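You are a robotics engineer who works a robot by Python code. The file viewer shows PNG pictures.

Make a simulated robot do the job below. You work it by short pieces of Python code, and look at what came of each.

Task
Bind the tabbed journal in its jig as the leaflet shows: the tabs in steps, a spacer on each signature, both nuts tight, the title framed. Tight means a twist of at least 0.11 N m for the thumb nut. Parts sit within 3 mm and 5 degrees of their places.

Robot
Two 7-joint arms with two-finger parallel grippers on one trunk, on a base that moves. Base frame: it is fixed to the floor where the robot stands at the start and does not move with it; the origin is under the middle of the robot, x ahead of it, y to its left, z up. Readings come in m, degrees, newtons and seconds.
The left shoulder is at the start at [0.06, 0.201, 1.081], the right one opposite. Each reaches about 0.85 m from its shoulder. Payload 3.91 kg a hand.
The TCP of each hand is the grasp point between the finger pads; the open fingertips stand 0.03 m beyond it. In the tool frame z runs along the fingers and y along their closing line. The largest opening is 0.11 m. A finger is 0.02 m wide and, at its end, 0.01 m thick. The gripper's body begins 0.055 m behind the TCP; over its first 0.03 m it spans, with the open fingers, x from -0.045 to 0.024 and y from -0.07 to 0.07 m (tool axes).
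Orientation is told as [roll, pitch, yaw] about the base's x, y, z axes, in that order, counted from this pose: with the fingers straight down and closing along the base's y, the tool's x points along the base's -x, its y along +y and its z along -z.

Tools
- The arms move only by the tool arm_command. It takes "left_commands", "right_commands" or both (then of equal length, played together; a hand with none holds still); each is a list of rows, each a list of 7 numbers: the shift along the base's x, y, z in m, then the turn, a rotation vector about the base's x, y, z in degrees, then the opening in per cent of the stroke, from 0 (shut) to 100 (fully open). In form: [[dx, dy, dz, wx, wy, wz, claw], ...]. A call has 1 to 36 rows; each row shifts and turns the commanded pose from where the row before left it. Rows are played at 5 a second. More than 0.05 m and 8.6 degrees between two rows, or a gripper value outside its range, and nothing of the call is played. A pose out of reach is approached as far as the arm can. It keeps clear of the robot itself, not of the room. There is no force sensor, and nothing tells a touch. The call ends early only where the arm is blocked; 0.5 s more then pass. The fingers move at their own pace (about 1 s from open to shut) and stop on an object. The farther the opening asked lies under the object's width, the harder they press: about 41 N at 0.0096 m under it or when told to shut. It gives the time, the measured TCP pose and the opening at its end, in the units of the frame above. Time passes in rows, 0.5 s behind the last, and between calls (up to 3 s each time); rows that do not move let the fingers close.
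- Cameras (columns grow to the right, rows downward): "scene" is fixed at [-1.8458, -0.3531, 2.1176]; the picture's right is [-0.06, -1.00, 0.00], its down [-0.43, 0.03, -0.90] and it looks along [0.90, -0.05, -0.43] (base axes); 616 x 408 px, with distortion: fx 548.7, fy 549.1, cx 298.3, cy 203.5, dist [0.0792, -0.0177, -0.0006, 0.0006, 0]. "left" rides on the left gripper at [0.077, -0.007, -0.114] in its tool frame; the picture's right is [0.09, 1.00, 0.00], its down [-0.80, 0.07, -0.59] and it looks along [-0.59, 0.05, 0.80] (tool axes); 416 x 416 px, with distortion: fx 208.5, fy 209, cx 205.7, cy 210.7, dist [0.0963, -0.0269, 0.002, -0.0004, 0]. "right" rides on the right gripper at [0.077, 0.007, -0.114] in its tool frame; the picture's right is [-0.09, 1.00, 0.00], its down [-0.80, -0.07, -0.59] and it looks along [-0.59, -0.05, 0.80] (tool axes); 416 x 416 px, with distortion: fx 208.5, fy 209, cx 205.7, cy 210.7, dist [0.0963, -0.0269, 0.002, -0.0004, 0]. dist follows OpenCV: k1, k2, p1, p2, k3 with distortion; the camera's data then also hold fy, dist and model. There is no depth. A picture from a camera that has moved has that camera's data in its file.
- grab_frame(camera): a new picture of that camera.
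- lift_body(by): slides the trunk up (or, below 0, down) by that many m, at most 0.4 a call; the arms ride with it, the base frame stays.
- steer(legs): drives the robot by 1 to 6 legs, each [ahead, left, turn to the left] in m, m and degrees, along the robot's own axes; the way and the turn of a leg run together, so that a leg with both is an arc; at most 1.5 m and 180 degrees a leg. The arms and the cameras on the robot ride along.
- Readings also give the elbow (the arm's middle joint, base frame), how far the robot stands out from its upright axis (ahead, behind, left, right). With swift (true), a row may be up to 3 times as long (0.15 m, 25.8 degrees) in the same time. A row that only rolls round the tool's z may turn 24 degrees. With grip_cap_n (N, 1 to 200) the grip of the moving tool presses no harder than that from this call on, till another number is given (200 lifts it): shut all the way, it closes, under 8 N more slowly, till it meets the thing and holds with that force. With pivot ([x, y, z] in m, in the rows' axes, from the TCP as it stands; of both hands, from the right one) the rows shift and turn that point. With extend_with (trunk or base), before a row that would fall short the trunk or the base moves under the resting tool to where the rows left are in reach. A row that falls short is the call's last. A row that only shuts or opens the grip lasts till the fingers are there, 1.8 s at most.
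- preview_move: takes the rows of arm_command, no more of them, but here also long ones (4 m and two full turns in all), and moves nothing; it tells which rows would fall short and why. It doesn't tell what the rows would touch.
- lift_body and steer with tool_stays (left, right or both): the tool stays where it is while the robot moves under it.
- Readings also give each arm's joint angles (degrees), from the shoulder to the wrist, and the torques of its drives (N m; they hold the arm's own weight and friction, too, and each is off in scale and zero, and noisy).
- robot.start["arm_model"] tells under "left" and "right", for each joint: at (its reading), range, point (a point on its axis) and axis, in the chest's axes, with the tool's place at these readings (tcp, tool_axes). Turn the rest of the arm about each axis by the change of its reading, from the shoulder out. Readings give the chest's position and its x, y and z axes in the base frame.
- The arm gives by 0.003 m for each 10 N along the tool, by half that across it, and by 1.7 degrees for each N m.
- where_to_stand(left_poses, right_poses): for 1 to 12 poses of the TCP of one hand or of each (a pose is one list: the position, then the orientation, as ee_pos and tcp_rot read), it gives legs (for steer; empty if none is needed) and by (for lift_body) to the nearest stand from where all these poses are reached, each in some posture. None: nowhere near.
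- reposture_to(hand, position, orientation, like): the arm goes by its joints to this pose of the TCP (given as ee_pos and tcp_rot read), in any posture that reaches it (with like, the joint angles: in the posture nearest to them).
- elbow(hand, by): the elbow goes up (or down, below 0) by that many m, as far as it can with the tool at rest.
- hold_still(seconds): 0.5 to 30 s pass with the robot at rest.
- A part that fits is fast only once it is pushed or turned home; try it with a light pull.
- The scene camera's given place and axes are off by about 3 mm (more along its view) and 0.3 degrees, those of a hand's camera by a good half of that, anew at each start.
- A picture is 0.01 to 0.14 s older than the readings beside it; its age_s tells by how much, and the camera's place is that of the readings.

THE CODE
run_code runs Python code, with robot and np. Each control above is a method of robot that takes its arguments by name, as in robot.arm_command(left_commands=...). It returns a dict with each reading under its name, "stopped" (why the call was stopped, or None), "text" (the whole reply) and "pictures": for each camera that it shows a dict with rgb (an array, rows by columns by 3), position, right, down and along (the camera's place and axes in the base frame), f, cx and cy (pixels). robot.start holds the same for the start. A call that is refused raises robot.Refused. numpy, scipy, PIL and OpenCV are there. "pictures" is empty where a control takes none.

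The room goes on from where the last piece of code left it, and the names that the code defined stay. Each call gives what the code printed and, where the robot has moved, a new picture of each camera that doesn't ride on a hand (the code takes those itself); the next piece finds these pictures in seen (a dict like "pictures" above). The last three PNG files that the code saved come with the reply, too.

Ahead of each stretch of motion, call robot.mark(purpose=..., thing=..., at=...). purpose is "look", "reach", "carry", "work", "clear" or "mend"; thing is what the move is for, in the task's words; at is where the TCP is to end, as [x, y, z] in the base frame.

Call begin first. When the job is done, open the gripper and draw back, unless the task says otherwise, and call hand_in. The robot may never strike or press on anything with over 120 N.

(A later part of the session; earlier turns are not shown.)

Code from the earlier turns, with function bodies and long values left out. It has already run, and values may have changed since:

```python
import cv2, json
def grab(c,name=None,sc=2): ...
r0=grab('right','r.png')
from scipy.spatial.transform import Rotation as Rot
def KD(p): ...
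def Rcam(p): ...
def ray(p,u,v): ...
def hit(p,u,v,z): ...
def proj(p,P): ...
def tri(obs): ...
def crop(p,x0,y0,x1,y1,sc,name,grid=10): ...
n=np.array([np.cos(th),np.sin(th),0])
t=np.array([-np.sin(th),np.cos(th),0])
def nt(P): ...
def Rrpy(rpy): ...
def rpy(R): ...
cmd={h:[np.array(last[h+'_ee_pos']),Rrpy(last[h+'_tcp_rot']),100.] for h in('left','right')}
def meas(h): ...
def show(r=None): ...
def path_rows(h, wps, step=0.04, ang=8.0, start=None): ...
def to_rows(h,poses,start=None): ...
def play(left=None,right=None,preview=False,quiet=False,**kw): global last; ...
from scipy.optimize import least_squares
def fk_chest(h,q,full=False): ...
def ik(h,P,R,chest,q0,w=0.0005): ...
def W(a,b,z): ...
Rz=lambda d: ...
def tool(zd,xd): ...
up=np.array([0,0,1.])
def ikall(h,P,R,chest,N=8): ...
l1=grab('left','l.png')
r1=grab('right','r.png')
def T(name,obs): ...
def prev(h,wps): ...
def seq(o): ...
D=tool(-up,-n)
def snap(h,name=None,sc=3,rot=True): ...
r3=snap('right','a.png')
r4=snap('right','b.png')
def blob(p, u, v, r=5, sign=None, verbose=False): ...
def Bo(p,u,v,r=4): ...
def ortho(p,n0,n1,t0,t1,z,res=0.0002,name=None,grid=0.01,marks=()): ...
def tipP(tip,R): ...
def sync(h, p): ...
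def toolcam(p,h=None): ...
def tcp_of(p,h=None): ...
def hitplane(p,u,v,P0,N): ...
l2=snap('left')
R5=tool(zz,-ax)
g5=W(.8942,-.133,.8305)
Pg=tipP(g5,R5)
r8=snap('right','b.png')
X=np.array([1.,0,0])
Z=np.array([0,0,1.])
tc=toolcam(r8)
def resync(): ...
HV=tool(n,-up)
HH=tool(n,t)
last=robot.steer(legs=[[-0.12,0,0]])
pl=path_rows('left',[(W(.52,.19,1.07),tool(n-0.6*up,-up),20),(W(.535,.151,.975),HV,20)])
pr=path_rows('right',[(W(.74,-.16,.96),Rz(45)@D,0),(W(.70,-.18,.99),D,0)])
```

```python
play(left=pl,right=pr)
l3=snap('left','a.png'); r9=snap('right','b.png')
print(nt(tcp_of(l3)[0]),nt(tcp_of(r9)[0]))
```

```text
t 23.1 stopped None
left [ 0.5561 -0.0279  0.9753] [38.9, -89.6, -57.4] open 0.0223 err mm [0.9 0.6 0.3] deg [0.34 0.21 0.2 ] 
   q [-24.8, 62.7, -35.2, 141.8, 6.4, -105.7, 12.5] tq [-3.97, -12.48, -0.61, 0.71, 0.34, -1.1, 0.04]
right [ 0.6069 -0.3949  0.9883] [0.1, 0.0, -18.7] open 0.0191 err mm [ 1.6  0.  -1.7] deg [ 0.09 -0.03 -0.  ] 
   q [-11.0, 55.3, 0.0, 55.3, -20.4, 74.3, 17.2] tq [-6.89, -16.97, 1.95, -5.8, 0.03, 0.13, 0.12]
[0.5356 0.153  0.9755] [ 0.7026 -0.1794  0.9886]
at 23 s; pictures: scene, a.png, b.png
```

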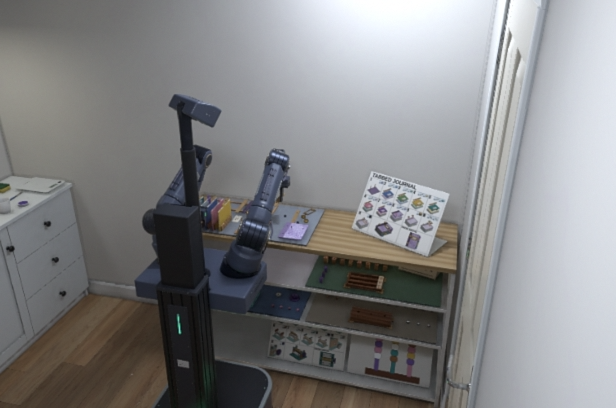

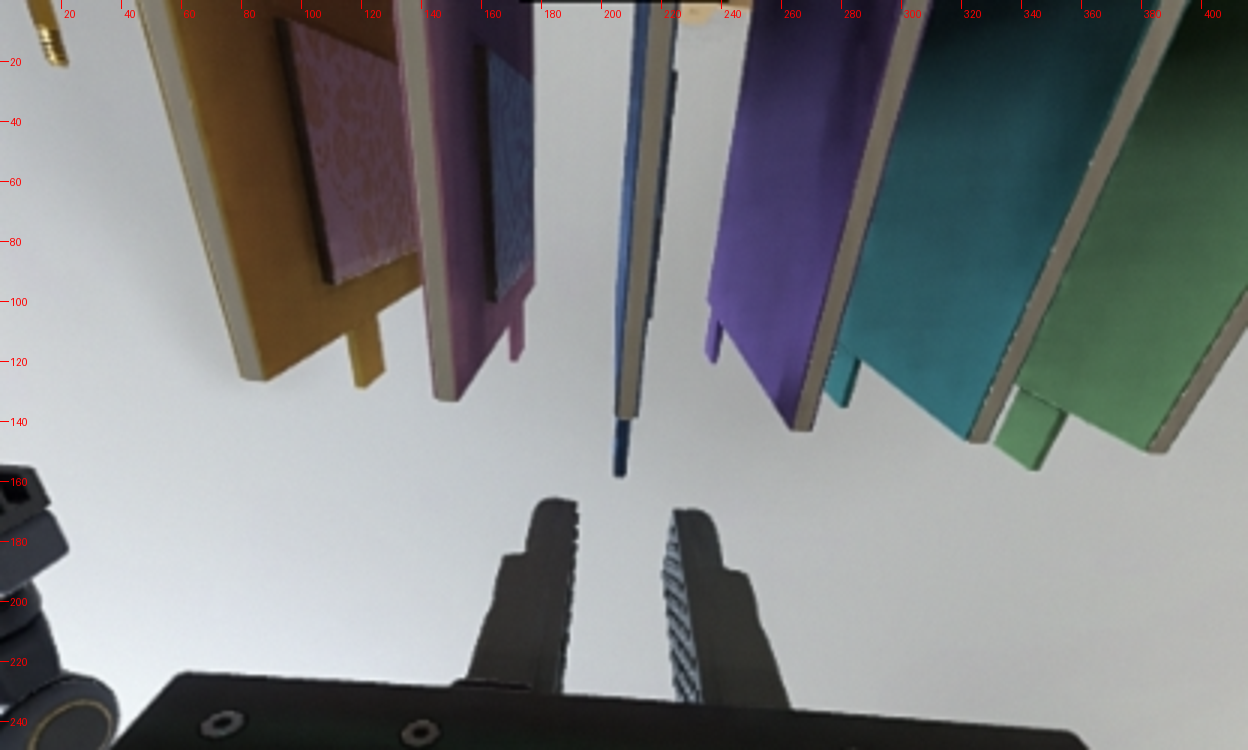

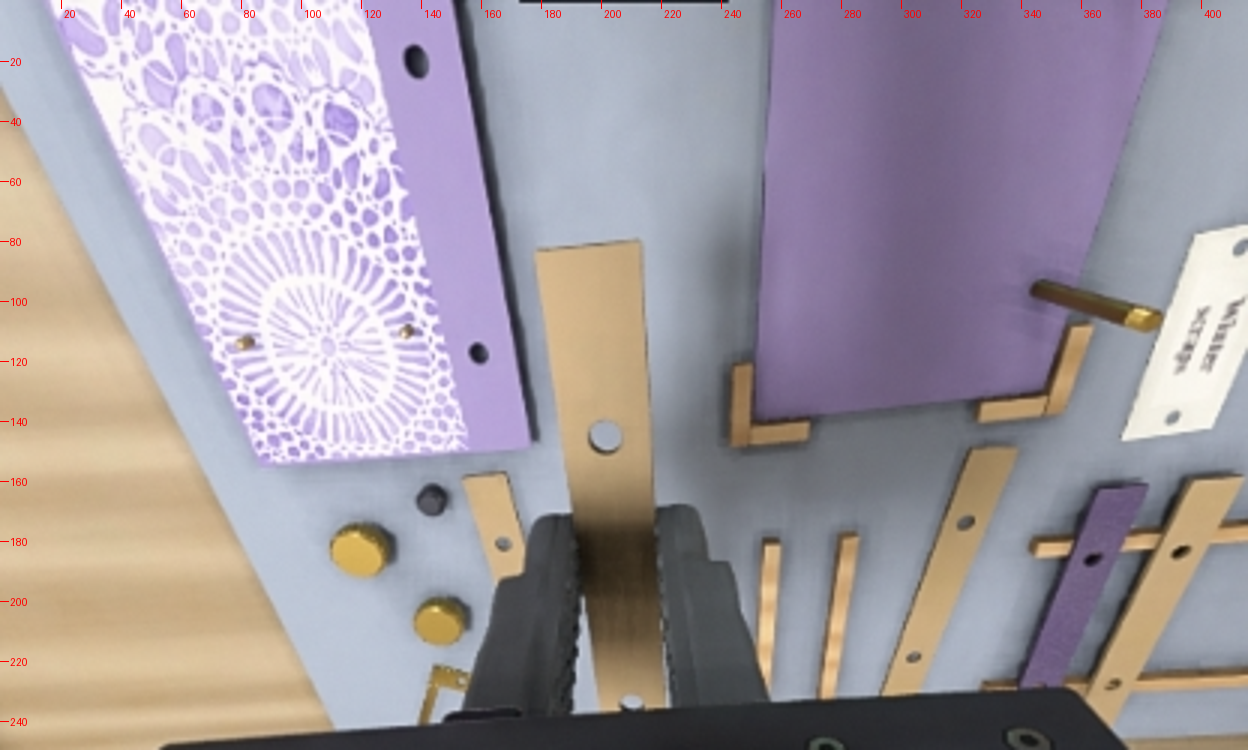

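```python
for nm,a,b in (('yellow',(29,28.7),(84,126)),('pink',(63.7,33.5),(148,133)),('blue',(97.3,38.3),(208.3,138.6)),('purple',(130,42.5),(266.8,143)),('teal',(161.5,46.5),(326,147)),('green',(192,50.5),(385.5,150.3))):
    T(nm,[(l1,)+a,(l3,)+b]); print('    ',nt(hitplane(l3,*b,.549*n,n)))
T('post2 tip',[(l1,14.6,130.2),(r4,302.8,111),(l3,20.3,21.5),(r9,385.5,107)])
T('cov h1',[Bo(r3,263,10,8),Bo(r4,53,17,8),Bo(r9,138.3,20,8)])
print('blue edge',[nt(hitplane(l3,u,v,.549*n,n)) for u,v in((205,138.6),(212,138.8),(213.5,0),(223.5,0))])
crop(l3,0,0,60,40,16,'a.png',5);crop(r9,335,80,405,125,16,'b.png',5);crop(l3,190,0,240,170,6,'c.png',5)
```

```text
yellow [0.5491 0.0803 0.9383] [array([-0.07, -0.05]), array([ 0.1 , -0.06])]
     [0.549  0.0804 0.9383]
pink [0.549  0.116  0.9382] [array([-0.41, -0.2 ]), array([ 0.56, -0.28])]
     [0.549  0.1156 0.9384]
blue [0.5491 0.1517 0.9383] [array([-0.46, -0.1 ]), array([ 0.72, -0.24])]
     [0.549  0.1513 0.9384]
purple [0.549  0.1875 0.9382] [array([-0.57,  0.09]), array([ 1.13, -0.13])]
     [0.549  0.1869 0.9383]
teal [0.5489 0.2234 0.9384] [array([-0.46,  0.27]), array([1.17, 0.08])]
     [0.549  0.2228 0.9384]
green [0.5492 0.259  0.9384] [array([-0.41,  0.4 ]), array([1.3 , 0.25])]
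     [0.549  0.258  0.9383]
post2 tip [ 0.6805 -0.0201  0.8939] [array([0.28, 0.65]), array([2.11, 0.9 ]), array([-3.38, -1.71]), array([ 0.13, -0.75])]
cov h1 [ 0.5998 -0.2312  0.8406] [array([0.01, 0.55]), array([0.35, 0.66]), array([-0.37, -1.16])]
blue edge [array([0.549 , 0.1493, 0.9386]), array([0.549 , 0.1535, 0.9383]), array([0.549 , 0.1483, 0.8821]), array([0.549 , 0.1525, 0.8817])]
at 23 s; pictures: a.png, b.png, c.png
```

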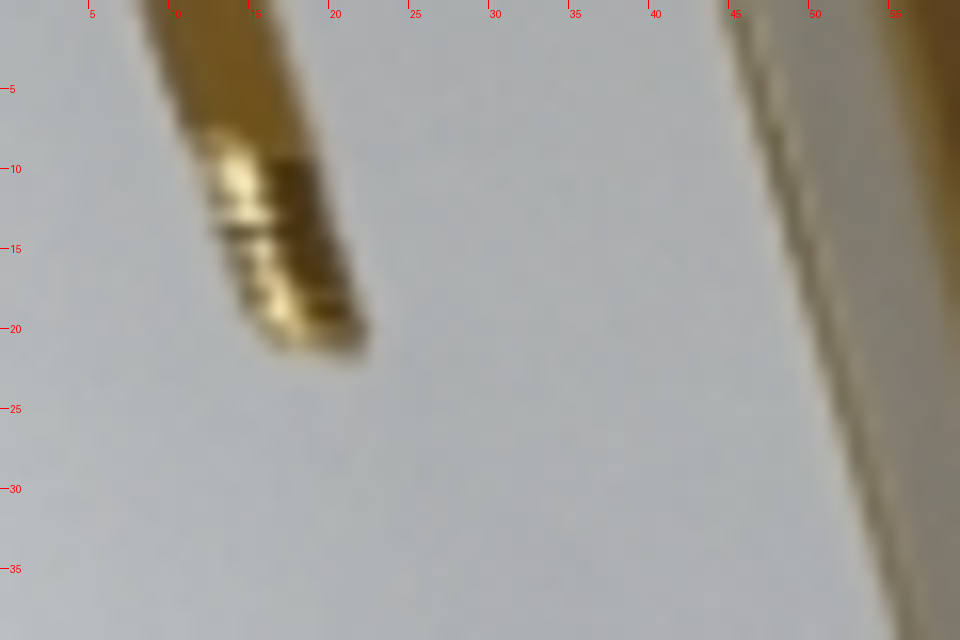

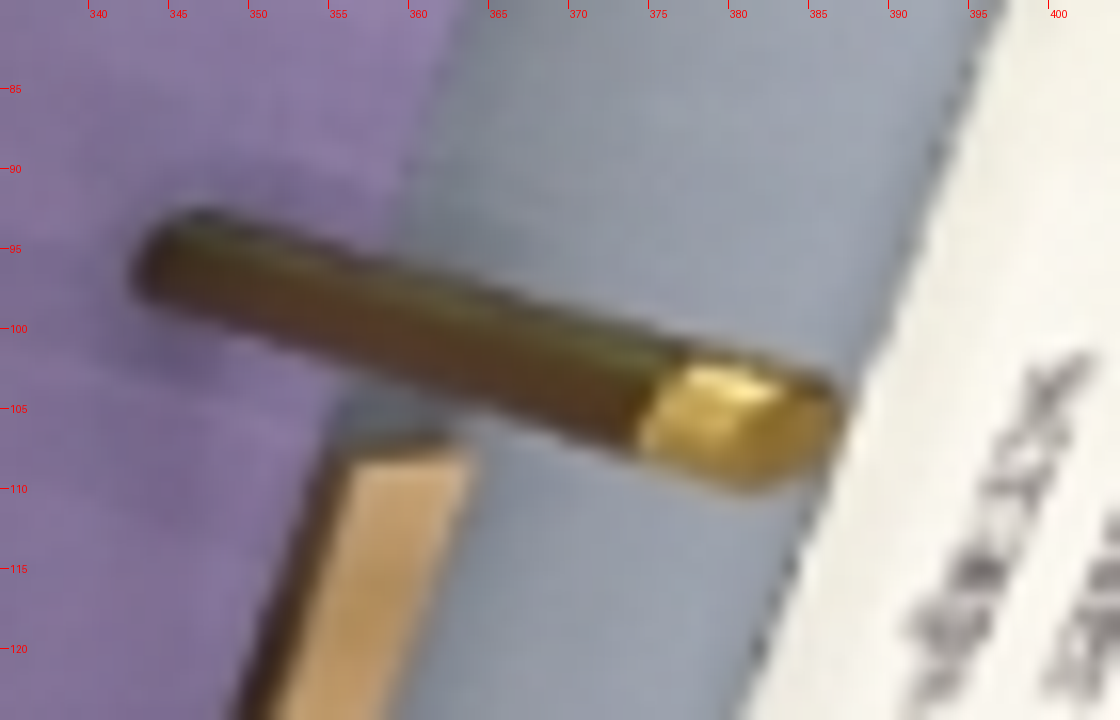

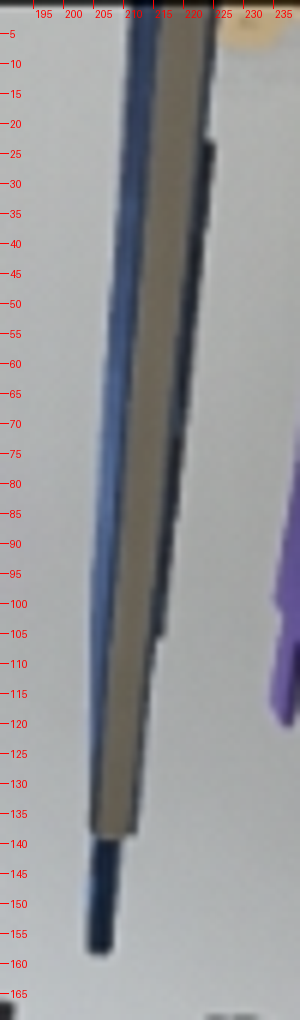

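```python
def syncp(p): cmd[p['hand']][:2]=tcp_of(p)
syncp(l3)
Pg=W(.541,.1504,.882)
play(left=path_rows('left',[(W(.541,.151,.93),HV,20),(Pg,HV,20,2)],step=0.03))
l4=snap('left','a.png'); print(nt(tcp_of(l4)[0]))
```

```text
t 24.4 stopped None
left [ 0.5594 -0.0322  0.8808] [-69.5, -89.8, 50.5] open 0.0223 err mm [-1.3 -1.2 -1.2] deg [-0.15  0.13 -0.3 ] 
   q [-15.5, 81.3, -28.9, 129.9, 10.3, -114.5, 13.5] tq [-4.45, -13.65, -0.46, 1.62, 0.18, -1.14, 0.03]
right [ 0.6069 -0.3947  0.9883] [0.1, 0.0, -18.7] open 0.0191 err mm [ 1.6  0.2 -1.7] deg [ 0.09 -0.03 -0.  ] 
   q [-11.0, 55.2, 0.0, 55.3, -20.4, 74.3, 17.2] tq [-6.59, -17.48, 1.95, -5.6, 0.04, 0.03, 0.09]
[0.5404 0.1497 0.8821]
at 24 s; pictures: scene, a.png
```

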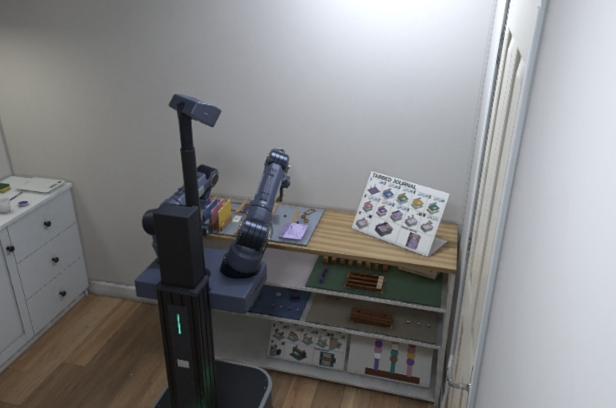

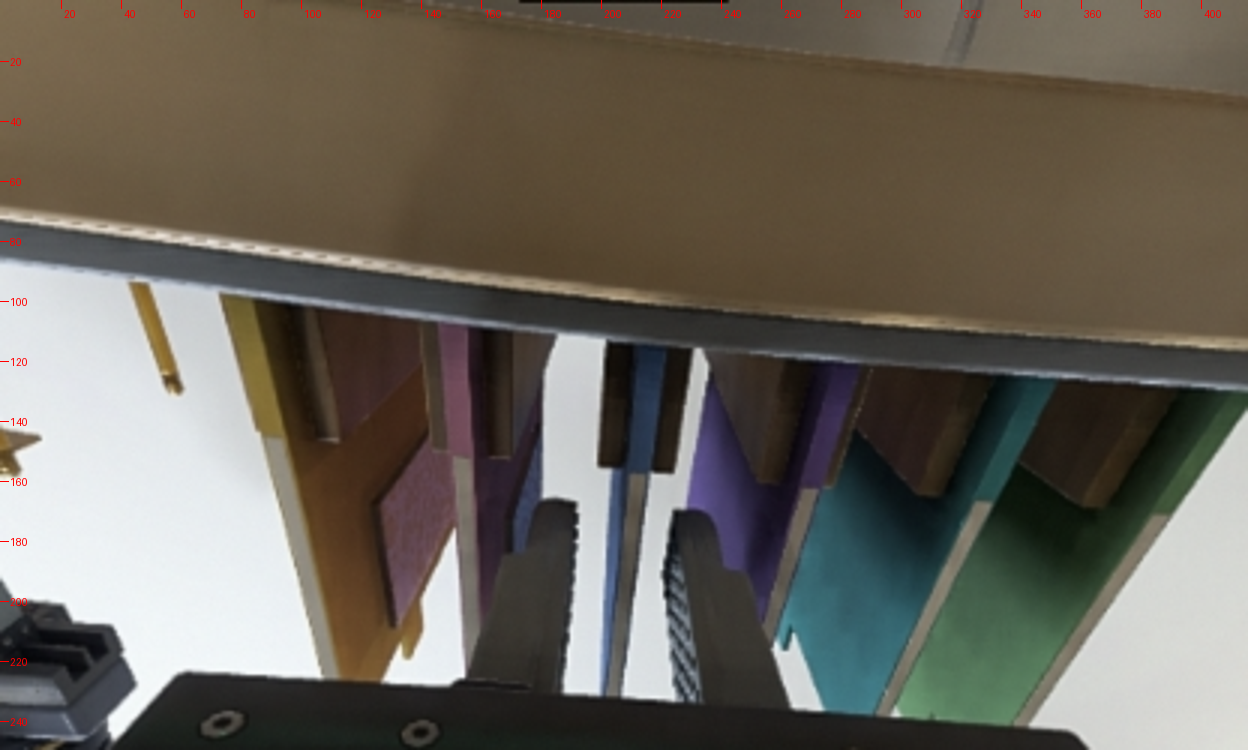

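```python
print([nt(hitplane(l4,u,v,.549*n,n)) for u,v in((208,157),(216,157.5),(202,230),(207.5,230))])
play(left=path_rows('left',[(None,None,0,1)]),grip_cap_n=40)
l5=snap('left','a.png')
def Rroll(a): return Rot.from_rotvec(n*np.radians(a)).as_matrix()@HV
print(np.round(Rroll(90)-HH,3).max())
pl=path_rows('left',[(W(.545,.1504,.90),HV,0),(W(.552,.1504,1.012),HV,0),(W(.556,.06,1.0),Rroll(50),0),(W(.557,-.01,.97),HH,0),(W(.557,-.064,.91),HH,0)],step=0.035)
play(left=pl+path_rows('left',[(W(.557,-.064,.845),HH,0),(W(.525,-.064,.845),HH,0)],start=pl[-1]),preview=True)
```

```text
[array([0.549 , 0.1482, 0.8544]), array([0.549 , 0.1531, 0.8543]), array([0.549 , 0.1494, 0.914 ]), array([0.549 , 0.1537, 0.9136])]
t 25.1 stopped None
left [ 0.5594 -0.0316  0.8817] [-40.8, -89.8, 22.1] open 0.0035 err mm [-1.3 -0.6 -0.3] deg [-0.08  0.19  0.  ] 
   q [-15.5, 81.2, -28.9, 129.9, 10.4, -114.4, 13.4] tq [-5.32, -13.9, 0.25, 1.4, -0.2, -1.32, 0.07]
right [ 0.607  -0.3945  0.9882] [0.1, 0.0, -18.7] open 0.0191 err mm [ 1.7  0.4 -1.8] deg [ 0.09 -0.03 -0.  ] 
   q [-11.0, 55.3, 0.0, 55.3, -20.4, 74.3, 17.2] tq [-6.61, -17.28, 1.97, -5.68, 0.06, 0.05, 0.09]
0.0
every row is in reach
at 25 s; pictures: scene, a.png
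```

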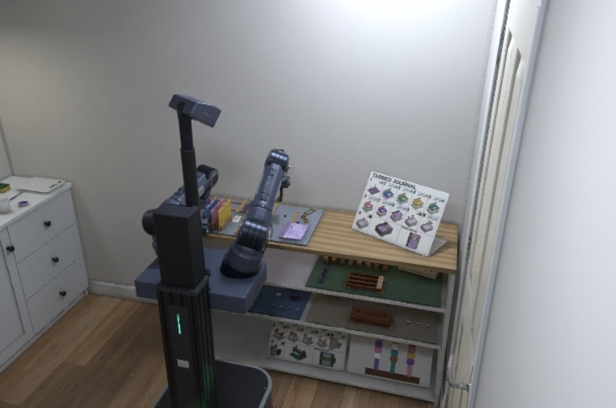

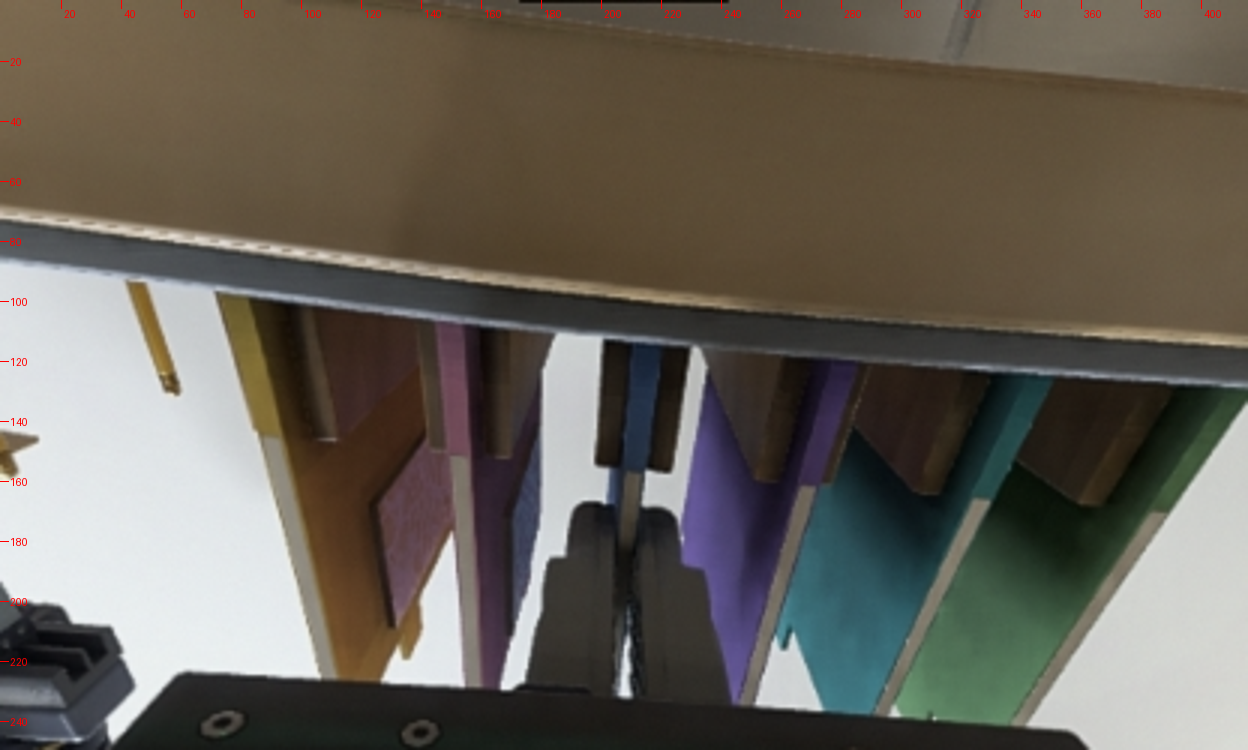

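```python
syncp(l5)
robot.mark(purpose='carry',thing='blue signature',at=W(.5564,-.065,.845).round(3).tolist())
pl=path_rows('left',[(W(.541,.1504,.91),HV,0,2),(W(.55,.1504,1.012),HV,0),(W(.556,.06,1.0),Rroll(50),0),(W(.5564,-.01,.965),HH,0),(W(.5564,-.06,.925),HH,0),(W(.5564,-.065,.912),HH,0,2)],step=0.035)
pr=[tuple(cmd['right'])]*(len(pl)-4)+path_rows('right',[(W(.675,-.105,.985),D,0,4)])
play(left=pl,right=pr)
l6=snap('left','a.png'); r10=snap('right','b.png')
print(nt(tcp_of(l6)[0]),nt(tcp_of(r10)[0]))
```

```text
t 30.1 stopped None
left [ 0.5056 -0.2424  0.9117] [89.9, 0.1, -108.8] open 0.0035 err mm [-0.6 -2.4 -0.3] deg [ 0.13  0.06 -0.1 ] 
   q [-66.2, 85.6, -28.1, 115.9, 54.8, -76.2, -78.2] tq [-2.35, -15.31, -2.8, -1.17, 0.2, -1.28, 0.1]
right [ 0.6062 -0.3148  0.9852] [0.1, 0.0, -18.7] open 0.0191 err mm [0.5 1.1 0.2] deg [ 0.09 -0.03 -0.  ] 
   q [-18.5, 56.2, 0.0, 59.5, -20.0, 71.8, 25.8] tq [-5.89, -17.4, 2.27, -5.64, 0.14, 0.04, 0.04]
[ 0.5566 -0.0682  0.9139] [ 0.6769 -0.1046  0.984 ]
at 30 s; pictures: scene, a.png, b.png
```

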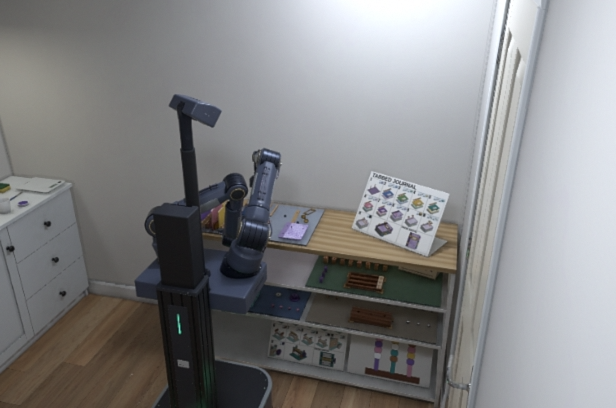

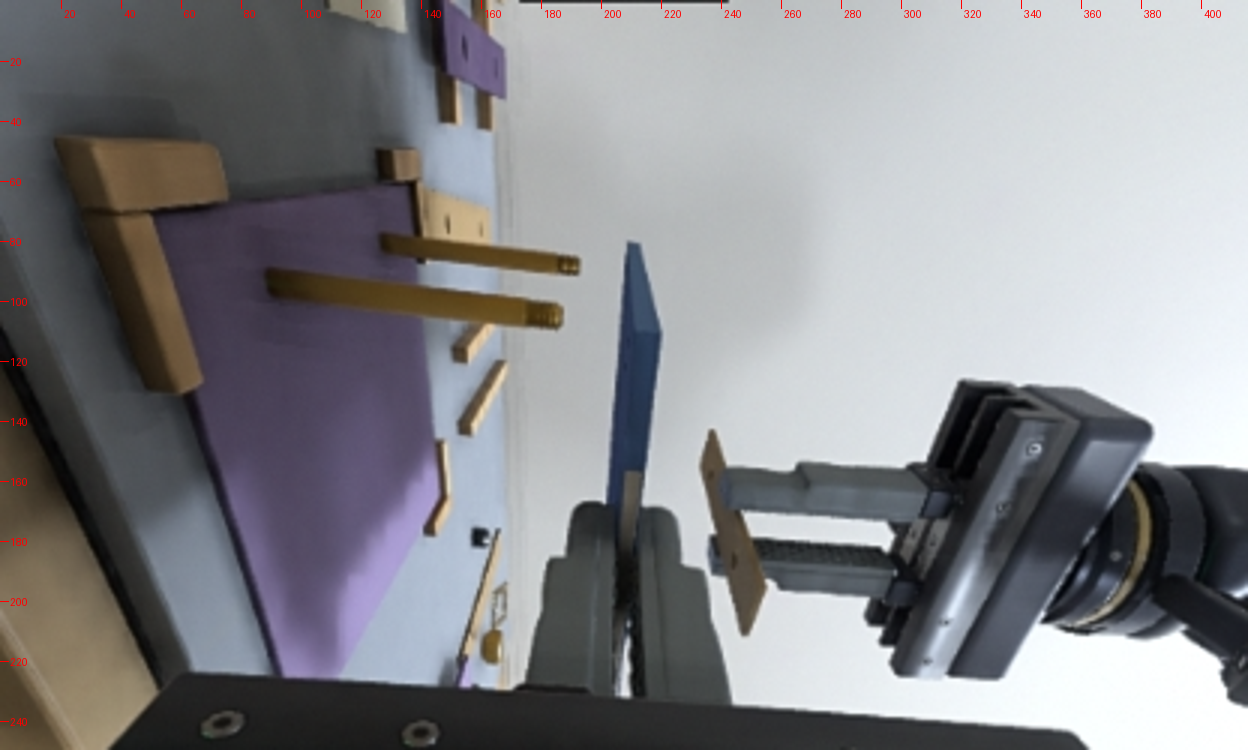

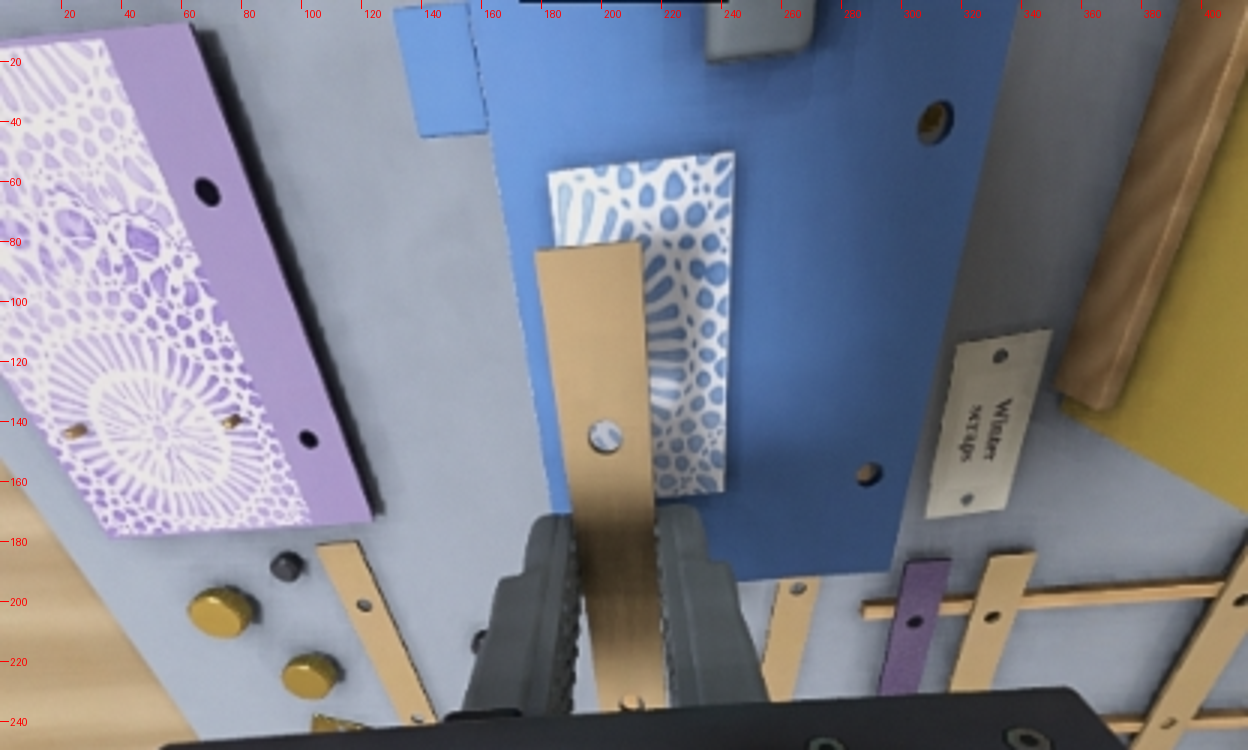

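```python
crop(l6,80,60,240,130,8,'a.png',5)
crop(r10,270,20,345,175,7,'b.png',5)
LM=dict(c1=W(.5995,-.2315,.840),c2=W(.6795,-.2315,.840),k1=W(.675,.046,.827),k2=W(.7355,.049,.827),s41=W(.7755,-.0223,.829),s42=W(.856,-.030,.829),s61=W(.767,-.240,.829),s62=W(.846,-.236,.829),st1=W(.7953,.0348,.836),s31=W(.797,.072,.836))
for p,h in((l1,'left'),(l2,'left'),(r0,'right'),(r1,'right')): p['hand']=h
def autoB(p,k,rad=0.0037):
    X_=LM[k]; uv=proj(p,X_)[0]; a=np.linspace(0,6.28,12)
    rr=np.linalg.norm(proj(p,X_+rad*np.c_[np.cos(a),np.sin(a),0*a])-uv,axis=1).max()
    return blob(p,uv[0],uv[1],int(np.ceil(rr+1.3)))
PIC=dict(r0=r0,r1=r1,r3=r3,r4=r4,r9=r9,r10=r10,l1=l1,l6=l6,l4=l4,l3=l3)
vis=dict(r0='c1 c2',r1='c1 s41 s42 s61 s62 st1',r3='c1 c2 s61 s62 s42',r4='c1 c2 k1 k2 s41 s42 s62 s31',r9='c1 c2 k2 s41 s42 s61 st1 s31',r10='c1 c2 k1 k2 s41 s61 st1 s31',l1='s41 s42 st1')
OBS=[]
for pn,ks in vis.items():
    for k in ks.split():
        uv=autoB(PIC[pn],k,0.0026 if k[0]=='k' else 0.0037); OBS.append((pn,k,uv,0.3))
        print(pn,k,np.round(uv,1),np.round(uv-proj(PIC[pn],LM[k])[0],1),end=' | ')
    print()
```

```text
r0 c1 [183.4 181. ] [-0.4 -0.8] | r0 c2 [177.8 209.2] [-0.3 -0.7] | 
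r1 c1 [297.4 127. ] [ 0.  -0.6] | r1 s41 [378.1 194.6] [ 0.  -0.4] | r1 s42 [361.6 223.7] [-0.5  1.5] | r1 s61 [279.6 199.3] [-0.2 -0.1] | r1 s62 [278.2 224.5] [0.3 0.2] | r1 st1 [404.  201.7] [-0.4 -0.2] | 
r3 c1 [263.3  10.2] [ 0.5 -0.3] | r3 c2 [256.4 113.6] [ 0.4 -0.4] | r3 s61 [244.8 180. ] [ 0.3 -0.3] | r3 s62 [246.6 223.3] [0.7 0.5] | r3 s42 [382.4 219.4] [ 1.1 -0.1] | 
r4 c1 [52.9 17.2] [-0.2 -0.4] | r4 c2 [ 93.7 118. ] [-0.2 -0.3] | r4 k1 [348.9  84.6] [0.5 0.4] | r4 k2 [334.6 142. ] [0.3 0.4] | r4 s41 [271.8 176.9] [-0.   0.3] | r4 s42 [261.5 221.7] [-0.6  0.3] | r4 s62 [136. 226.] [-0.8  0.7] | r4 s31 [342.2 186.8] [-0.4 -0.1] | 
r9 c1 [138.1  20. ] [0.7 1.4] | r9 c2 [159.  117.4] [0.2 0.7] | r9 k2 [390.5 138.8] [0.5 1.4] | r9 s41 [321.5 173.9] [0.2 1.1] | r9 s42 [304.1 218.8] [-0.2  0.8] | r9 s61 [167.3 181.1] [-0.9  0.7] | r9 st1 [363.7 186.1] [-0.1  1.9] | r9 s31 [393.1 183.5] [0.  0.7] | 
r10 c1 [68.6 63.6] [0.9 2. ] | r10 c2 [102.4 146. ] [0.5 1.1] | r10 k1 [333.  118.3] [0.1 2. ] | r10 k2 [321.9 166. ] [-0.1  1.5] | r10 s41 [265.5 194.4] [-0.  0.] | r10 s61 [121.  201.5] [-1.1  1.4] | r10 st1 [304.6 206.8] [0.1 1.7] | r10 s31 [330.3 205.2] [-0.5  1. ] | 
l1 s41 [ 57.6 168.7] [-0.   0.3] | l1 s42 [ 65.4 200.1] [-0.4  0.5] | l1 st1 [ 88.  181.7] [0.7 1.3] |
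at 30 s; pictures: a.png, b.png
```

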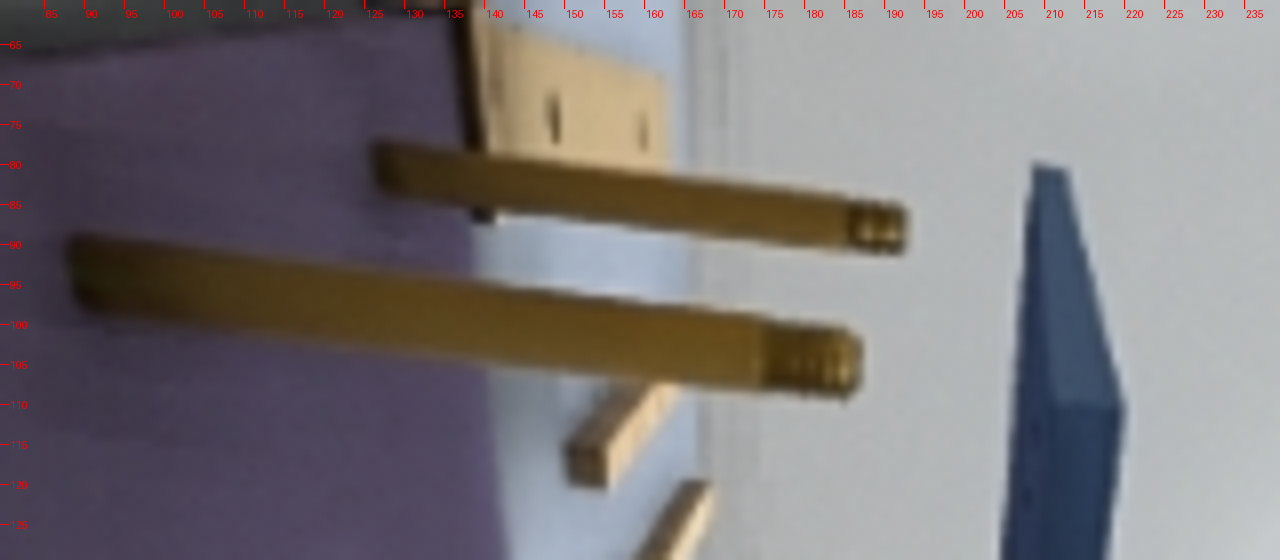

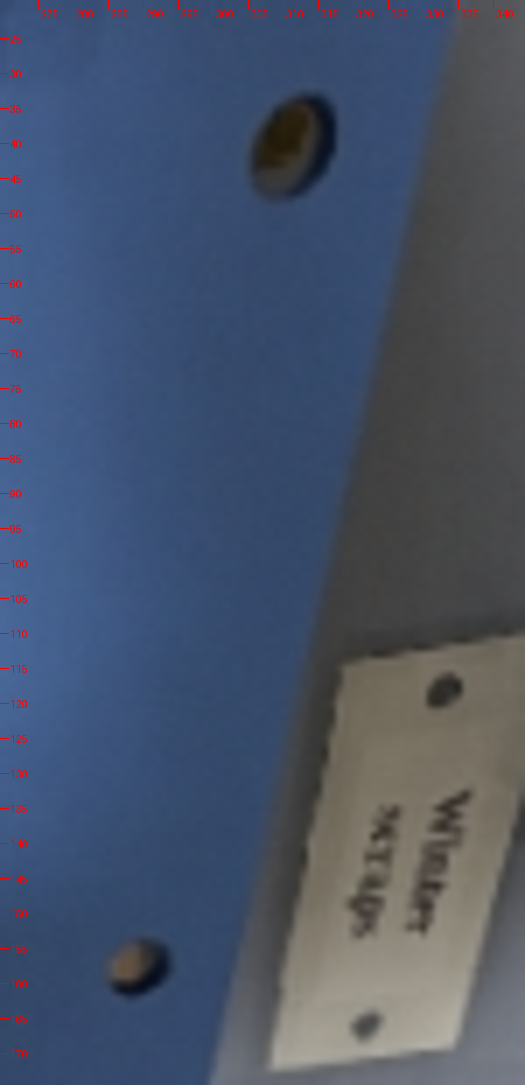

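```python
LM.update(p1=W(.6,-.021,.892),p2=W(.68,-.021,.892),b1=W(.6,-.021,.829),b2=W(.68,-.021,.829))
print(proj(l4,[LM['p1'],LM['p2']]),proj(l3,[LM['p1'],LM['p2']]))
OBS=[o for o in OBS if not(o[0]=='r1' and o[1]=='s42') and not (o[0]=='r10' and o[1]=='s41')]
OBS+=[('l6','p1',(187.0,104.9),.4),('l6','p2',(192.8,88.2),.4),('l6','b1',(90,93.3),.6),('l6','b2',(127,80.3),.6),
('r9','p2',(383.3,106.3),.6),('r9','b2',(346,95.8),.6),('r4','p2',(302.8,111),.5),('r4','b2',(283.2,98.8),.5),('l1','p2',(16,130.3),.6),('l1','b2',(39.5,120.8),.6),('l1','b1',(20.5,67.3),.6),('r1','b2',(399,154.7),.7),
('l3','p2',(19.2,20.8),.6),('l6','s41',(148.7,74.3),.7),('l6','s42',(159.9,75.5),.7)]
def adj(p,d,m):
    q=dict(p); Rc=Rcam(p)
    Rc2=Rot.from_rotvec(m[3:]*.001).as_matrix()@Rc@Rot.from_rotvec(d[3:]*.001).as_matrix()
    q['position']=np.array(p['position'])+d[:3]*.001+Rc.T@m[:3]*.001; q['right'],q['down'],q['along']=Rc2; return q
MOUNT={'left':np.zeros(6),'right':np.zeros(6)}
def BA():
    pn=sorted({o[0] for o in OBS}); ln=sorted({o[1] for o in OBS})
    def unpack(x):
        m={'left':x[:6],'right':x[6:12]}; d=x[12:12+6*len(pn)].reshape(-1,6); L=x[12+6*len(pn):].reshape(-1,3)
        return m,d,{k:LM[k]+L[i]*.001 for i,k in enumerate(ln)}
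    def f(x):
        m,d,L=unpack(x); res=[x[:12]/np.tile([1.7]*3+[3.]*3,2),(d/np.array([.8]*3+[2.]*3)).ravel()]
        for i,k in enumerate(pn):
            q=adj(PIC[k],d[i],m[PIC[k]['hand']]); ob=[o for o in OBS if o[0]==k]
            res.append(((proj(q,[L[o[1]] for o in ob])-[o[2] for o in ob])/np.array([o[3] for o in ob])[:,None]).ravel())
        for a,b in(('c1','c2'),('s41','s42'),('s61','s62'),('p1','p2'),('b1','b2')): res.append([(np.linalg.norm(L[a]-L[b])-.08)/.0002,(L[a][2]-L[b][2])/.0002])
        res.append([(L['s41'][2]-L['s61'][2])/.0002,(L['k1'][2]-L['k2'][2])/.0002])
        res.append((L['p1']-L['b1'])[:2]/.0002);res.append((L['p2']-L['b2'])[:2]/.0002)
        return np.concatenate(res)
    s=least_squares(f,np.zeros(12+6*len(pn)+3*len(ln)),loss='soft_l1',f_scale=2)
    m,d,L=unpack(s.x); print('cost',s.cost,len(s.fun),'mount',m)
    for i,k in enumerate(pn): print(k,d[i].round(1))
    for k in ln: print(k,nt(L[k]))
    return m,{k:adj(PIC[k],d[i],m[PIC[k]['hand']]) for i,k in enumerate(pn)},L
m_,CAM,L_=BA()
```

```text
[[ -1.453  154.8997]
 [ 55.4679 128.0696]] [[-76.6814   4.1131]
 [ 14.4571  16.5965]]
cost 10.785836273830519 188 mount {'left': array([-2.0639, -0.392 ,  0.2893, -0.1399, -0.2644,  0.9983]), 'right': array([ 0.5963,  0.1564, -1.1165,  1.3189, -1.1736, -1.124 ])}
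l1 [ 0.  -0.1  0.1  0.2 -0.5 -0.5]
l3 [-0.1 -0.1 -0.1 -0.1 -0.1  0.3]
l6 [ 0.2 -0.1 -0.2  0.2  0.5  0.5]
r0 [ 0.5  0.2  0.2 -0.5  1.8 -0.5]
r1 [ 0.  -0.3  0.1 -0.6  1.1  0.3]
r10 [-0.8  0.3 -0.1 -0.8 -1.2  0.9]
r3 [ 0.1 -0.3  0.1  0.8  0.1  0.7]
r4 [ 0.3  0.2 -0.2  0.4  0.4 -0.5]
r9 [-0.4  0.2 -0.  -0.2 -1.4 -0.8]
b1 [ 0.5998 -0.0199  0.8329]
b2 [ 0.6798 -0.0202  0.833 ]
c1 [ 0.5996 -0.2303  0.8405]
c2 [ 0.6795 -0.2304  0.8405]
k1 [0.6752 0.0461 0.8313]
k2 [0.7351 0.0489 0.8313]
p1 [ 0.5998 -0.0199  0.8945]
p2 [ 0.6798 -0.0203  0.8945]
s31 [0.7949 0.0704 0.8408]
s41 [ 0.7747 -0.022   0.8329]
s42 [ 0.8544 -0.0302  0.8329]
s61 [ 0.7657 -0.2396  0.8329]
s62 [ 0.8455 -0.2349  0.8329]
st1 [0.7962 0.0355 0.8389]
at 30 s; pictures: none, as the robot has not moved
```

```python
LM.update(L_); MOUNT=m_
def rim(p,X0,rad=0.00375,normal=up,name=None,free_r=True):
    # fit a circle in the plane through X0 to the strongest colour edge
    e1=np.cross(normal,t);e1/=np.linalg.norm(e1);e2=np.cross(normal,e1)
    im=p['rgb'].astype('f4'); a=np.linspace(0,2*np.pi,36,endpoint=False); dirs=np.outer(np.cos(a),e1)+np.outer(np.sin(a),e2)
    def samp(P):
        uv=proj(p,P).astype('f4'); return cv2.remap(im,uv[:,:1],uv[:,1:],cv2.INTER_CUBIC)[:,0]
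    def score(x):
        c=X0+(x[0]*e1+x[1]*e2)*.001; r=x[2]*.001
        return -np.sqrt(np.linalg.norm(samp(c+dirs*(r+.0005))-samp(c+dirs*(r-.0005)),axis=1)+1).mean()+0.3*(x[2]-rad*1000)**2
    from scipy.optimize import minimize
    best=min(([i,j,rad*1000] for i in np.arange(-2,2.1,.5) for j in np.arange(-2,2.1,.5)),key=score)
    s=minimize(score,best,method='Nelder-Mead',options=dict(xatol=.01,fatol=.001,initial_simplex=np.array(best)+np.vstack([np.zeros(3),np.eye(3)*.3])))
    return X0+(s.x[0]*e1+s.x[1]*e2)*.001,s.x[2]
cf=T('far corner',[(CAM['l6'],212.8,80.5),(CAM['r10'],296,190)])
for tt in(-.009,-.011,-.013): print(nt(hitplane(CAM['l6'],219.8,110,tt*t,t)))
for z in(.914,.916):
    for uv in((311.3,40.3),(289.2,157.7)):
        c,r=rim(CAM['r10'],hit(CAM['r10'],*uv,z)); print(z,nt(c),round(r,2),proj(CAM['r10'],c))
ortho(CAM['r10'],.57,.73,-.14,.0,.9155,name='a.png',marks=[(.5998,-.0199,.00275),(.6798,-.0203,.00275)])
```

```text
far corner [ 0.7165 -0.0156  0.9144] [array([ 0.1 , -0.19]), array([-0.22, -0.04])]
[ 0.5372 -0.009   0.9121]
[ 0.5476 -0.011   0.9129]
[ 0.558  -0.013   0.9137]
0.914 [ 0.601  -0.0263  0.914 ] 3.79 [[311.487   40.7562]]
0.914 [ 0.6816 -0.0269  0.914 ] 3.79 [[289.4726 157.8549]]
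0.916 [ 0.6009 -0.0271  0.916 ] 3.75 [[311.4593  40.7587]]
0.916 [ 0.6807 -0.0277  0.916 ] 3.79 [[289.4456 157.9015]]
at 30 s; pictures: a.png
```

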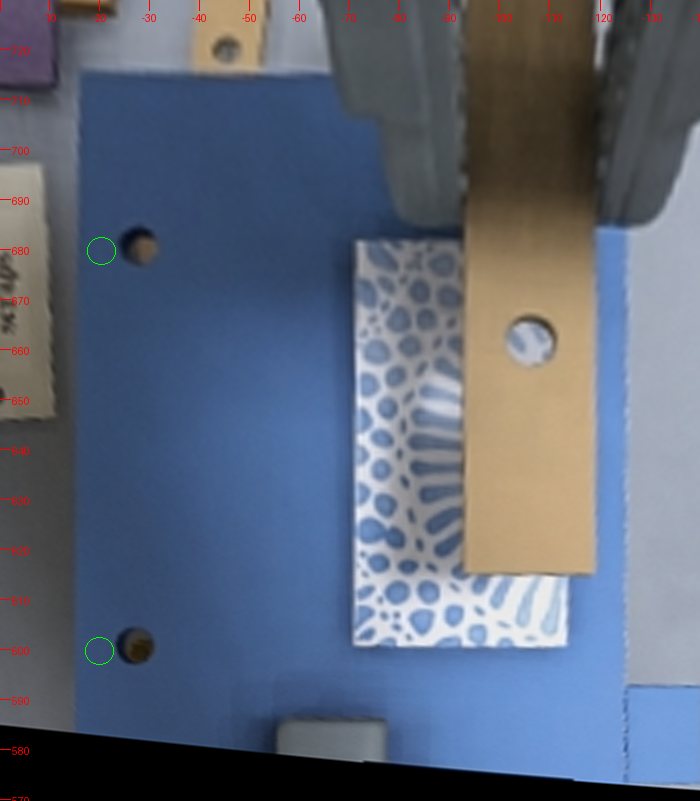

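```python
def fixcam(p,keys,extra=(),verbose=True):
    m=MOUNT[p['hand']]; q=adj(p,np.zeros(6),m)
    ob=[(LM[k],autoB(q,k,0.0026 if k[0]=='k' else 0.0037)) for k in keys.split()]+[(LM[k],uv) for k,uv in extra]
    if not ob: return q
    def f(d): return np.r_[d/np.array([.8]*3+[2.]*3),((proj(adj(p,d,m),[o[0] for o in ob])-[o[1] for o in ob])/0.3).ravel()]
    s=least_squares(f,np.zeros(6),loss='soft_l1',f_scale=1.5)
    if verbose: print('fix',s.x.round(1),'res',(s.fun[6:]*.3).round(1))
    return adj(p,s.x,m)
def rel(h,d,R=None,c=None,N=2,step=0.03): return path_rows(h,[(cmd[h][0]+d,R,c,N)],step=step)
def holes(q,z,guess=None,rad=.00375):
    out=[]
    for i,k in enumerate(('p1','p2')):
        X0=np.array(LM[k] if guess is None else guess[i]);X0[2]=z
        c,r=rim(q,X0,rad); out.append(c); print(k,'hole',nt(c),'r',round(r,2),'to post mm',(nt(LM[k]-c)*1000).round(1)[:2])
    print('spacing',np.linalg.norm(out[0]-out[1]).round(4)); return out
play(left=rel('left',W(-.0013,.0068,-.0125)))
l7=snap('left'); r11=snap('right')
q=fixcam(r11,'c1 c2 k1 k2 s61 st1 s31')
crop(l7,80,60,240,130,8,'a.png',5)
print(nt(tcp_of(l7)[0]),nt(tcp_of(l7)[0]-tcp_of(l6)[0]))
zs=.9148+tcp_of(l7)[0][2]-tcp_of(l6)[0][2]
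H=holes(q,zs)
ortho(q,.58,.70,-.06,.01,zs,res=.00012,name='b.png',marks=[(.5998,-.0199,.00275),(.6798,-.0203,.00275)])
```

```text
t 31.0 stopped None
left [ 0.5065 -0.236   0.8998] [89.9, 0.1, -108.8] open 0.0035 err mm [-0.6 -2.9  0.3] deg [ 0.13  0.06 -0.1 ] 
   q [-62.5, 87.0, -25.8, 115.4, 53.3, -80.1, -78.1] tq [-2.89, -15.41, -2.32, -0.49, 0.12, -1.36, 0.04]
right [ 0.6062 -0.3151  0.9853] [0.1, 0.0, -18.7] open 0.0191 err mm [0.5 0.8 0.3] deg [ 0.09 -0.03 -0.  ] 
   q [-18.3, 56.3, 0.0, 59.6, -20.0, 71.6, 25.8] tq [-5.91, -16.76, 1.89, -5.48, 0.03, -0.01, 0.09]
fix [-0.7  0.2  0.1 -0.9 -1.   1. ] res [-0.  -0.1 -0.   0.1 -0.   0.1  0.1 -0.  -0.  -0.2  0.   0.1 -0.  -0. ]
[ 0.5559 -0.0598  0.9002] [-0.0007  0.0084 -0.0136]
p1 hole [ 0.6002 -0.0187  0.9012] r 3.82 to post mm [-0.3 -1.2]
p2 hole [ 0.6807 -0.0193  0.9012] r 3.83 to post mm [-0.9 -1. ]
spacing 0.0806
at 31 s; pictures: scene, a.png, b.png
```

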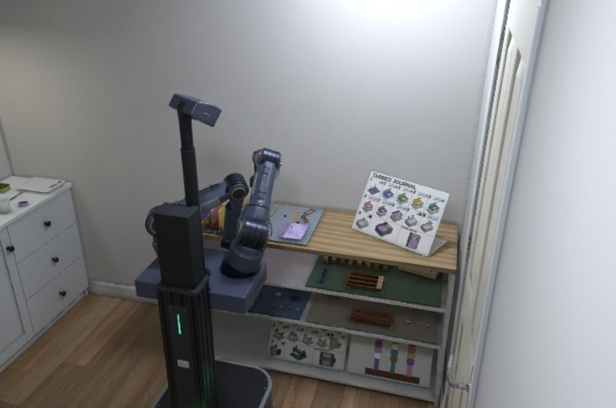

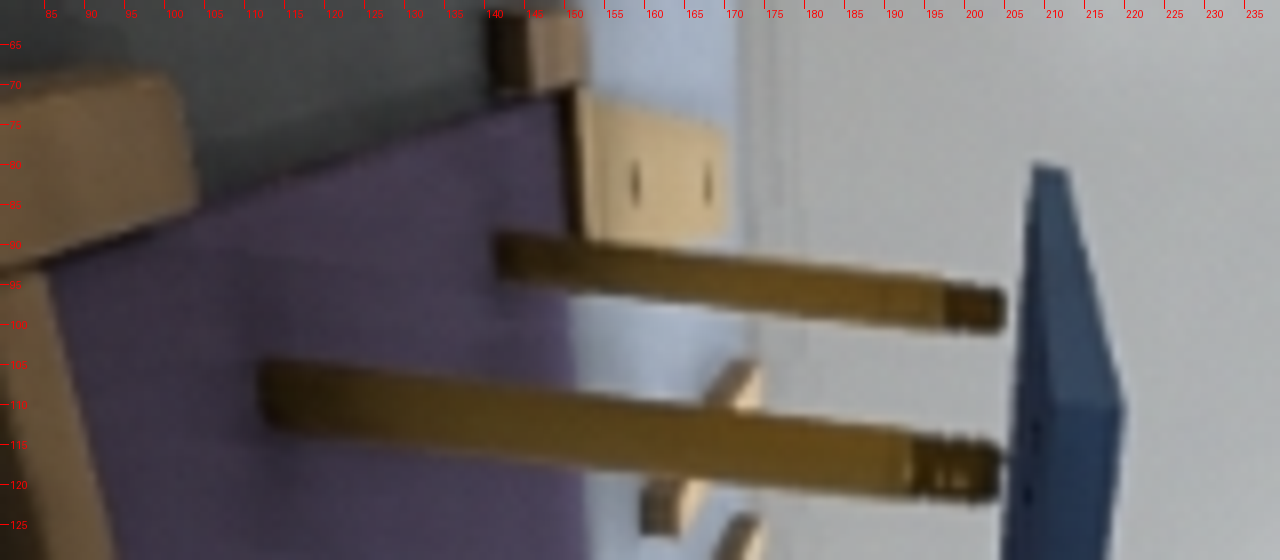

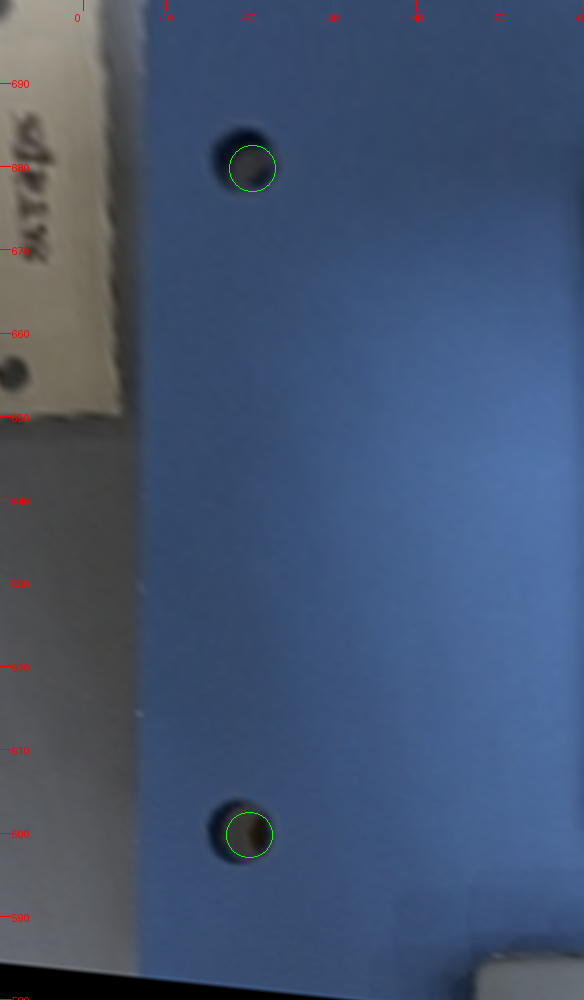

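```python
play(left=rel('left',W(-.0004,-.0008,-.001),N=1)+path_rows('left',[(cmd['left'][0]+W(-.0004,-.0008,-.012),None,None,4)],start=(cmd['left'][0]+W(-.0004,-.0008,-.001),HH,0)))
l8=snap('left','a.png'); r12=snap('right')
print(nt(tcp_of(l8)[0]))
crop(r12,230,0,345,185,6,'b.png',10)
```

```text
t 32.2 stopped None
left [ 0.5066 -0.2359  0.8882] [89.8, 0.1, -108.7] open 0.0035 err mm [ 0.1 -2.2  0.7] deg [0.16 0.16 0.  ] 
   q [-62.1, 89.1, -25.3, 114.1, 53.9, -80.8, -77.5] tq [-2.65, -15.7, -2.46, -0.15, 0.14, -1.31, 0.07]
right [ 0.6061 -0.3153  0.9852] [0.1, 0.0, -18.7] open 0.0191 err mm [0.4 0.6 0.2] deg [ 0.09 -0.03 -0.  ] 
   q [-18.3, 56.3, 0.0, 59.6, -20.0, 71.6, 25.8] tq [-6.38, -17.03, 2.0, -5.7, 0.06, 0.05, 0.08]
[ 0.5556 -0.0614  0.8887]
at 32 s; pictures: scene, a.png, b.png
```

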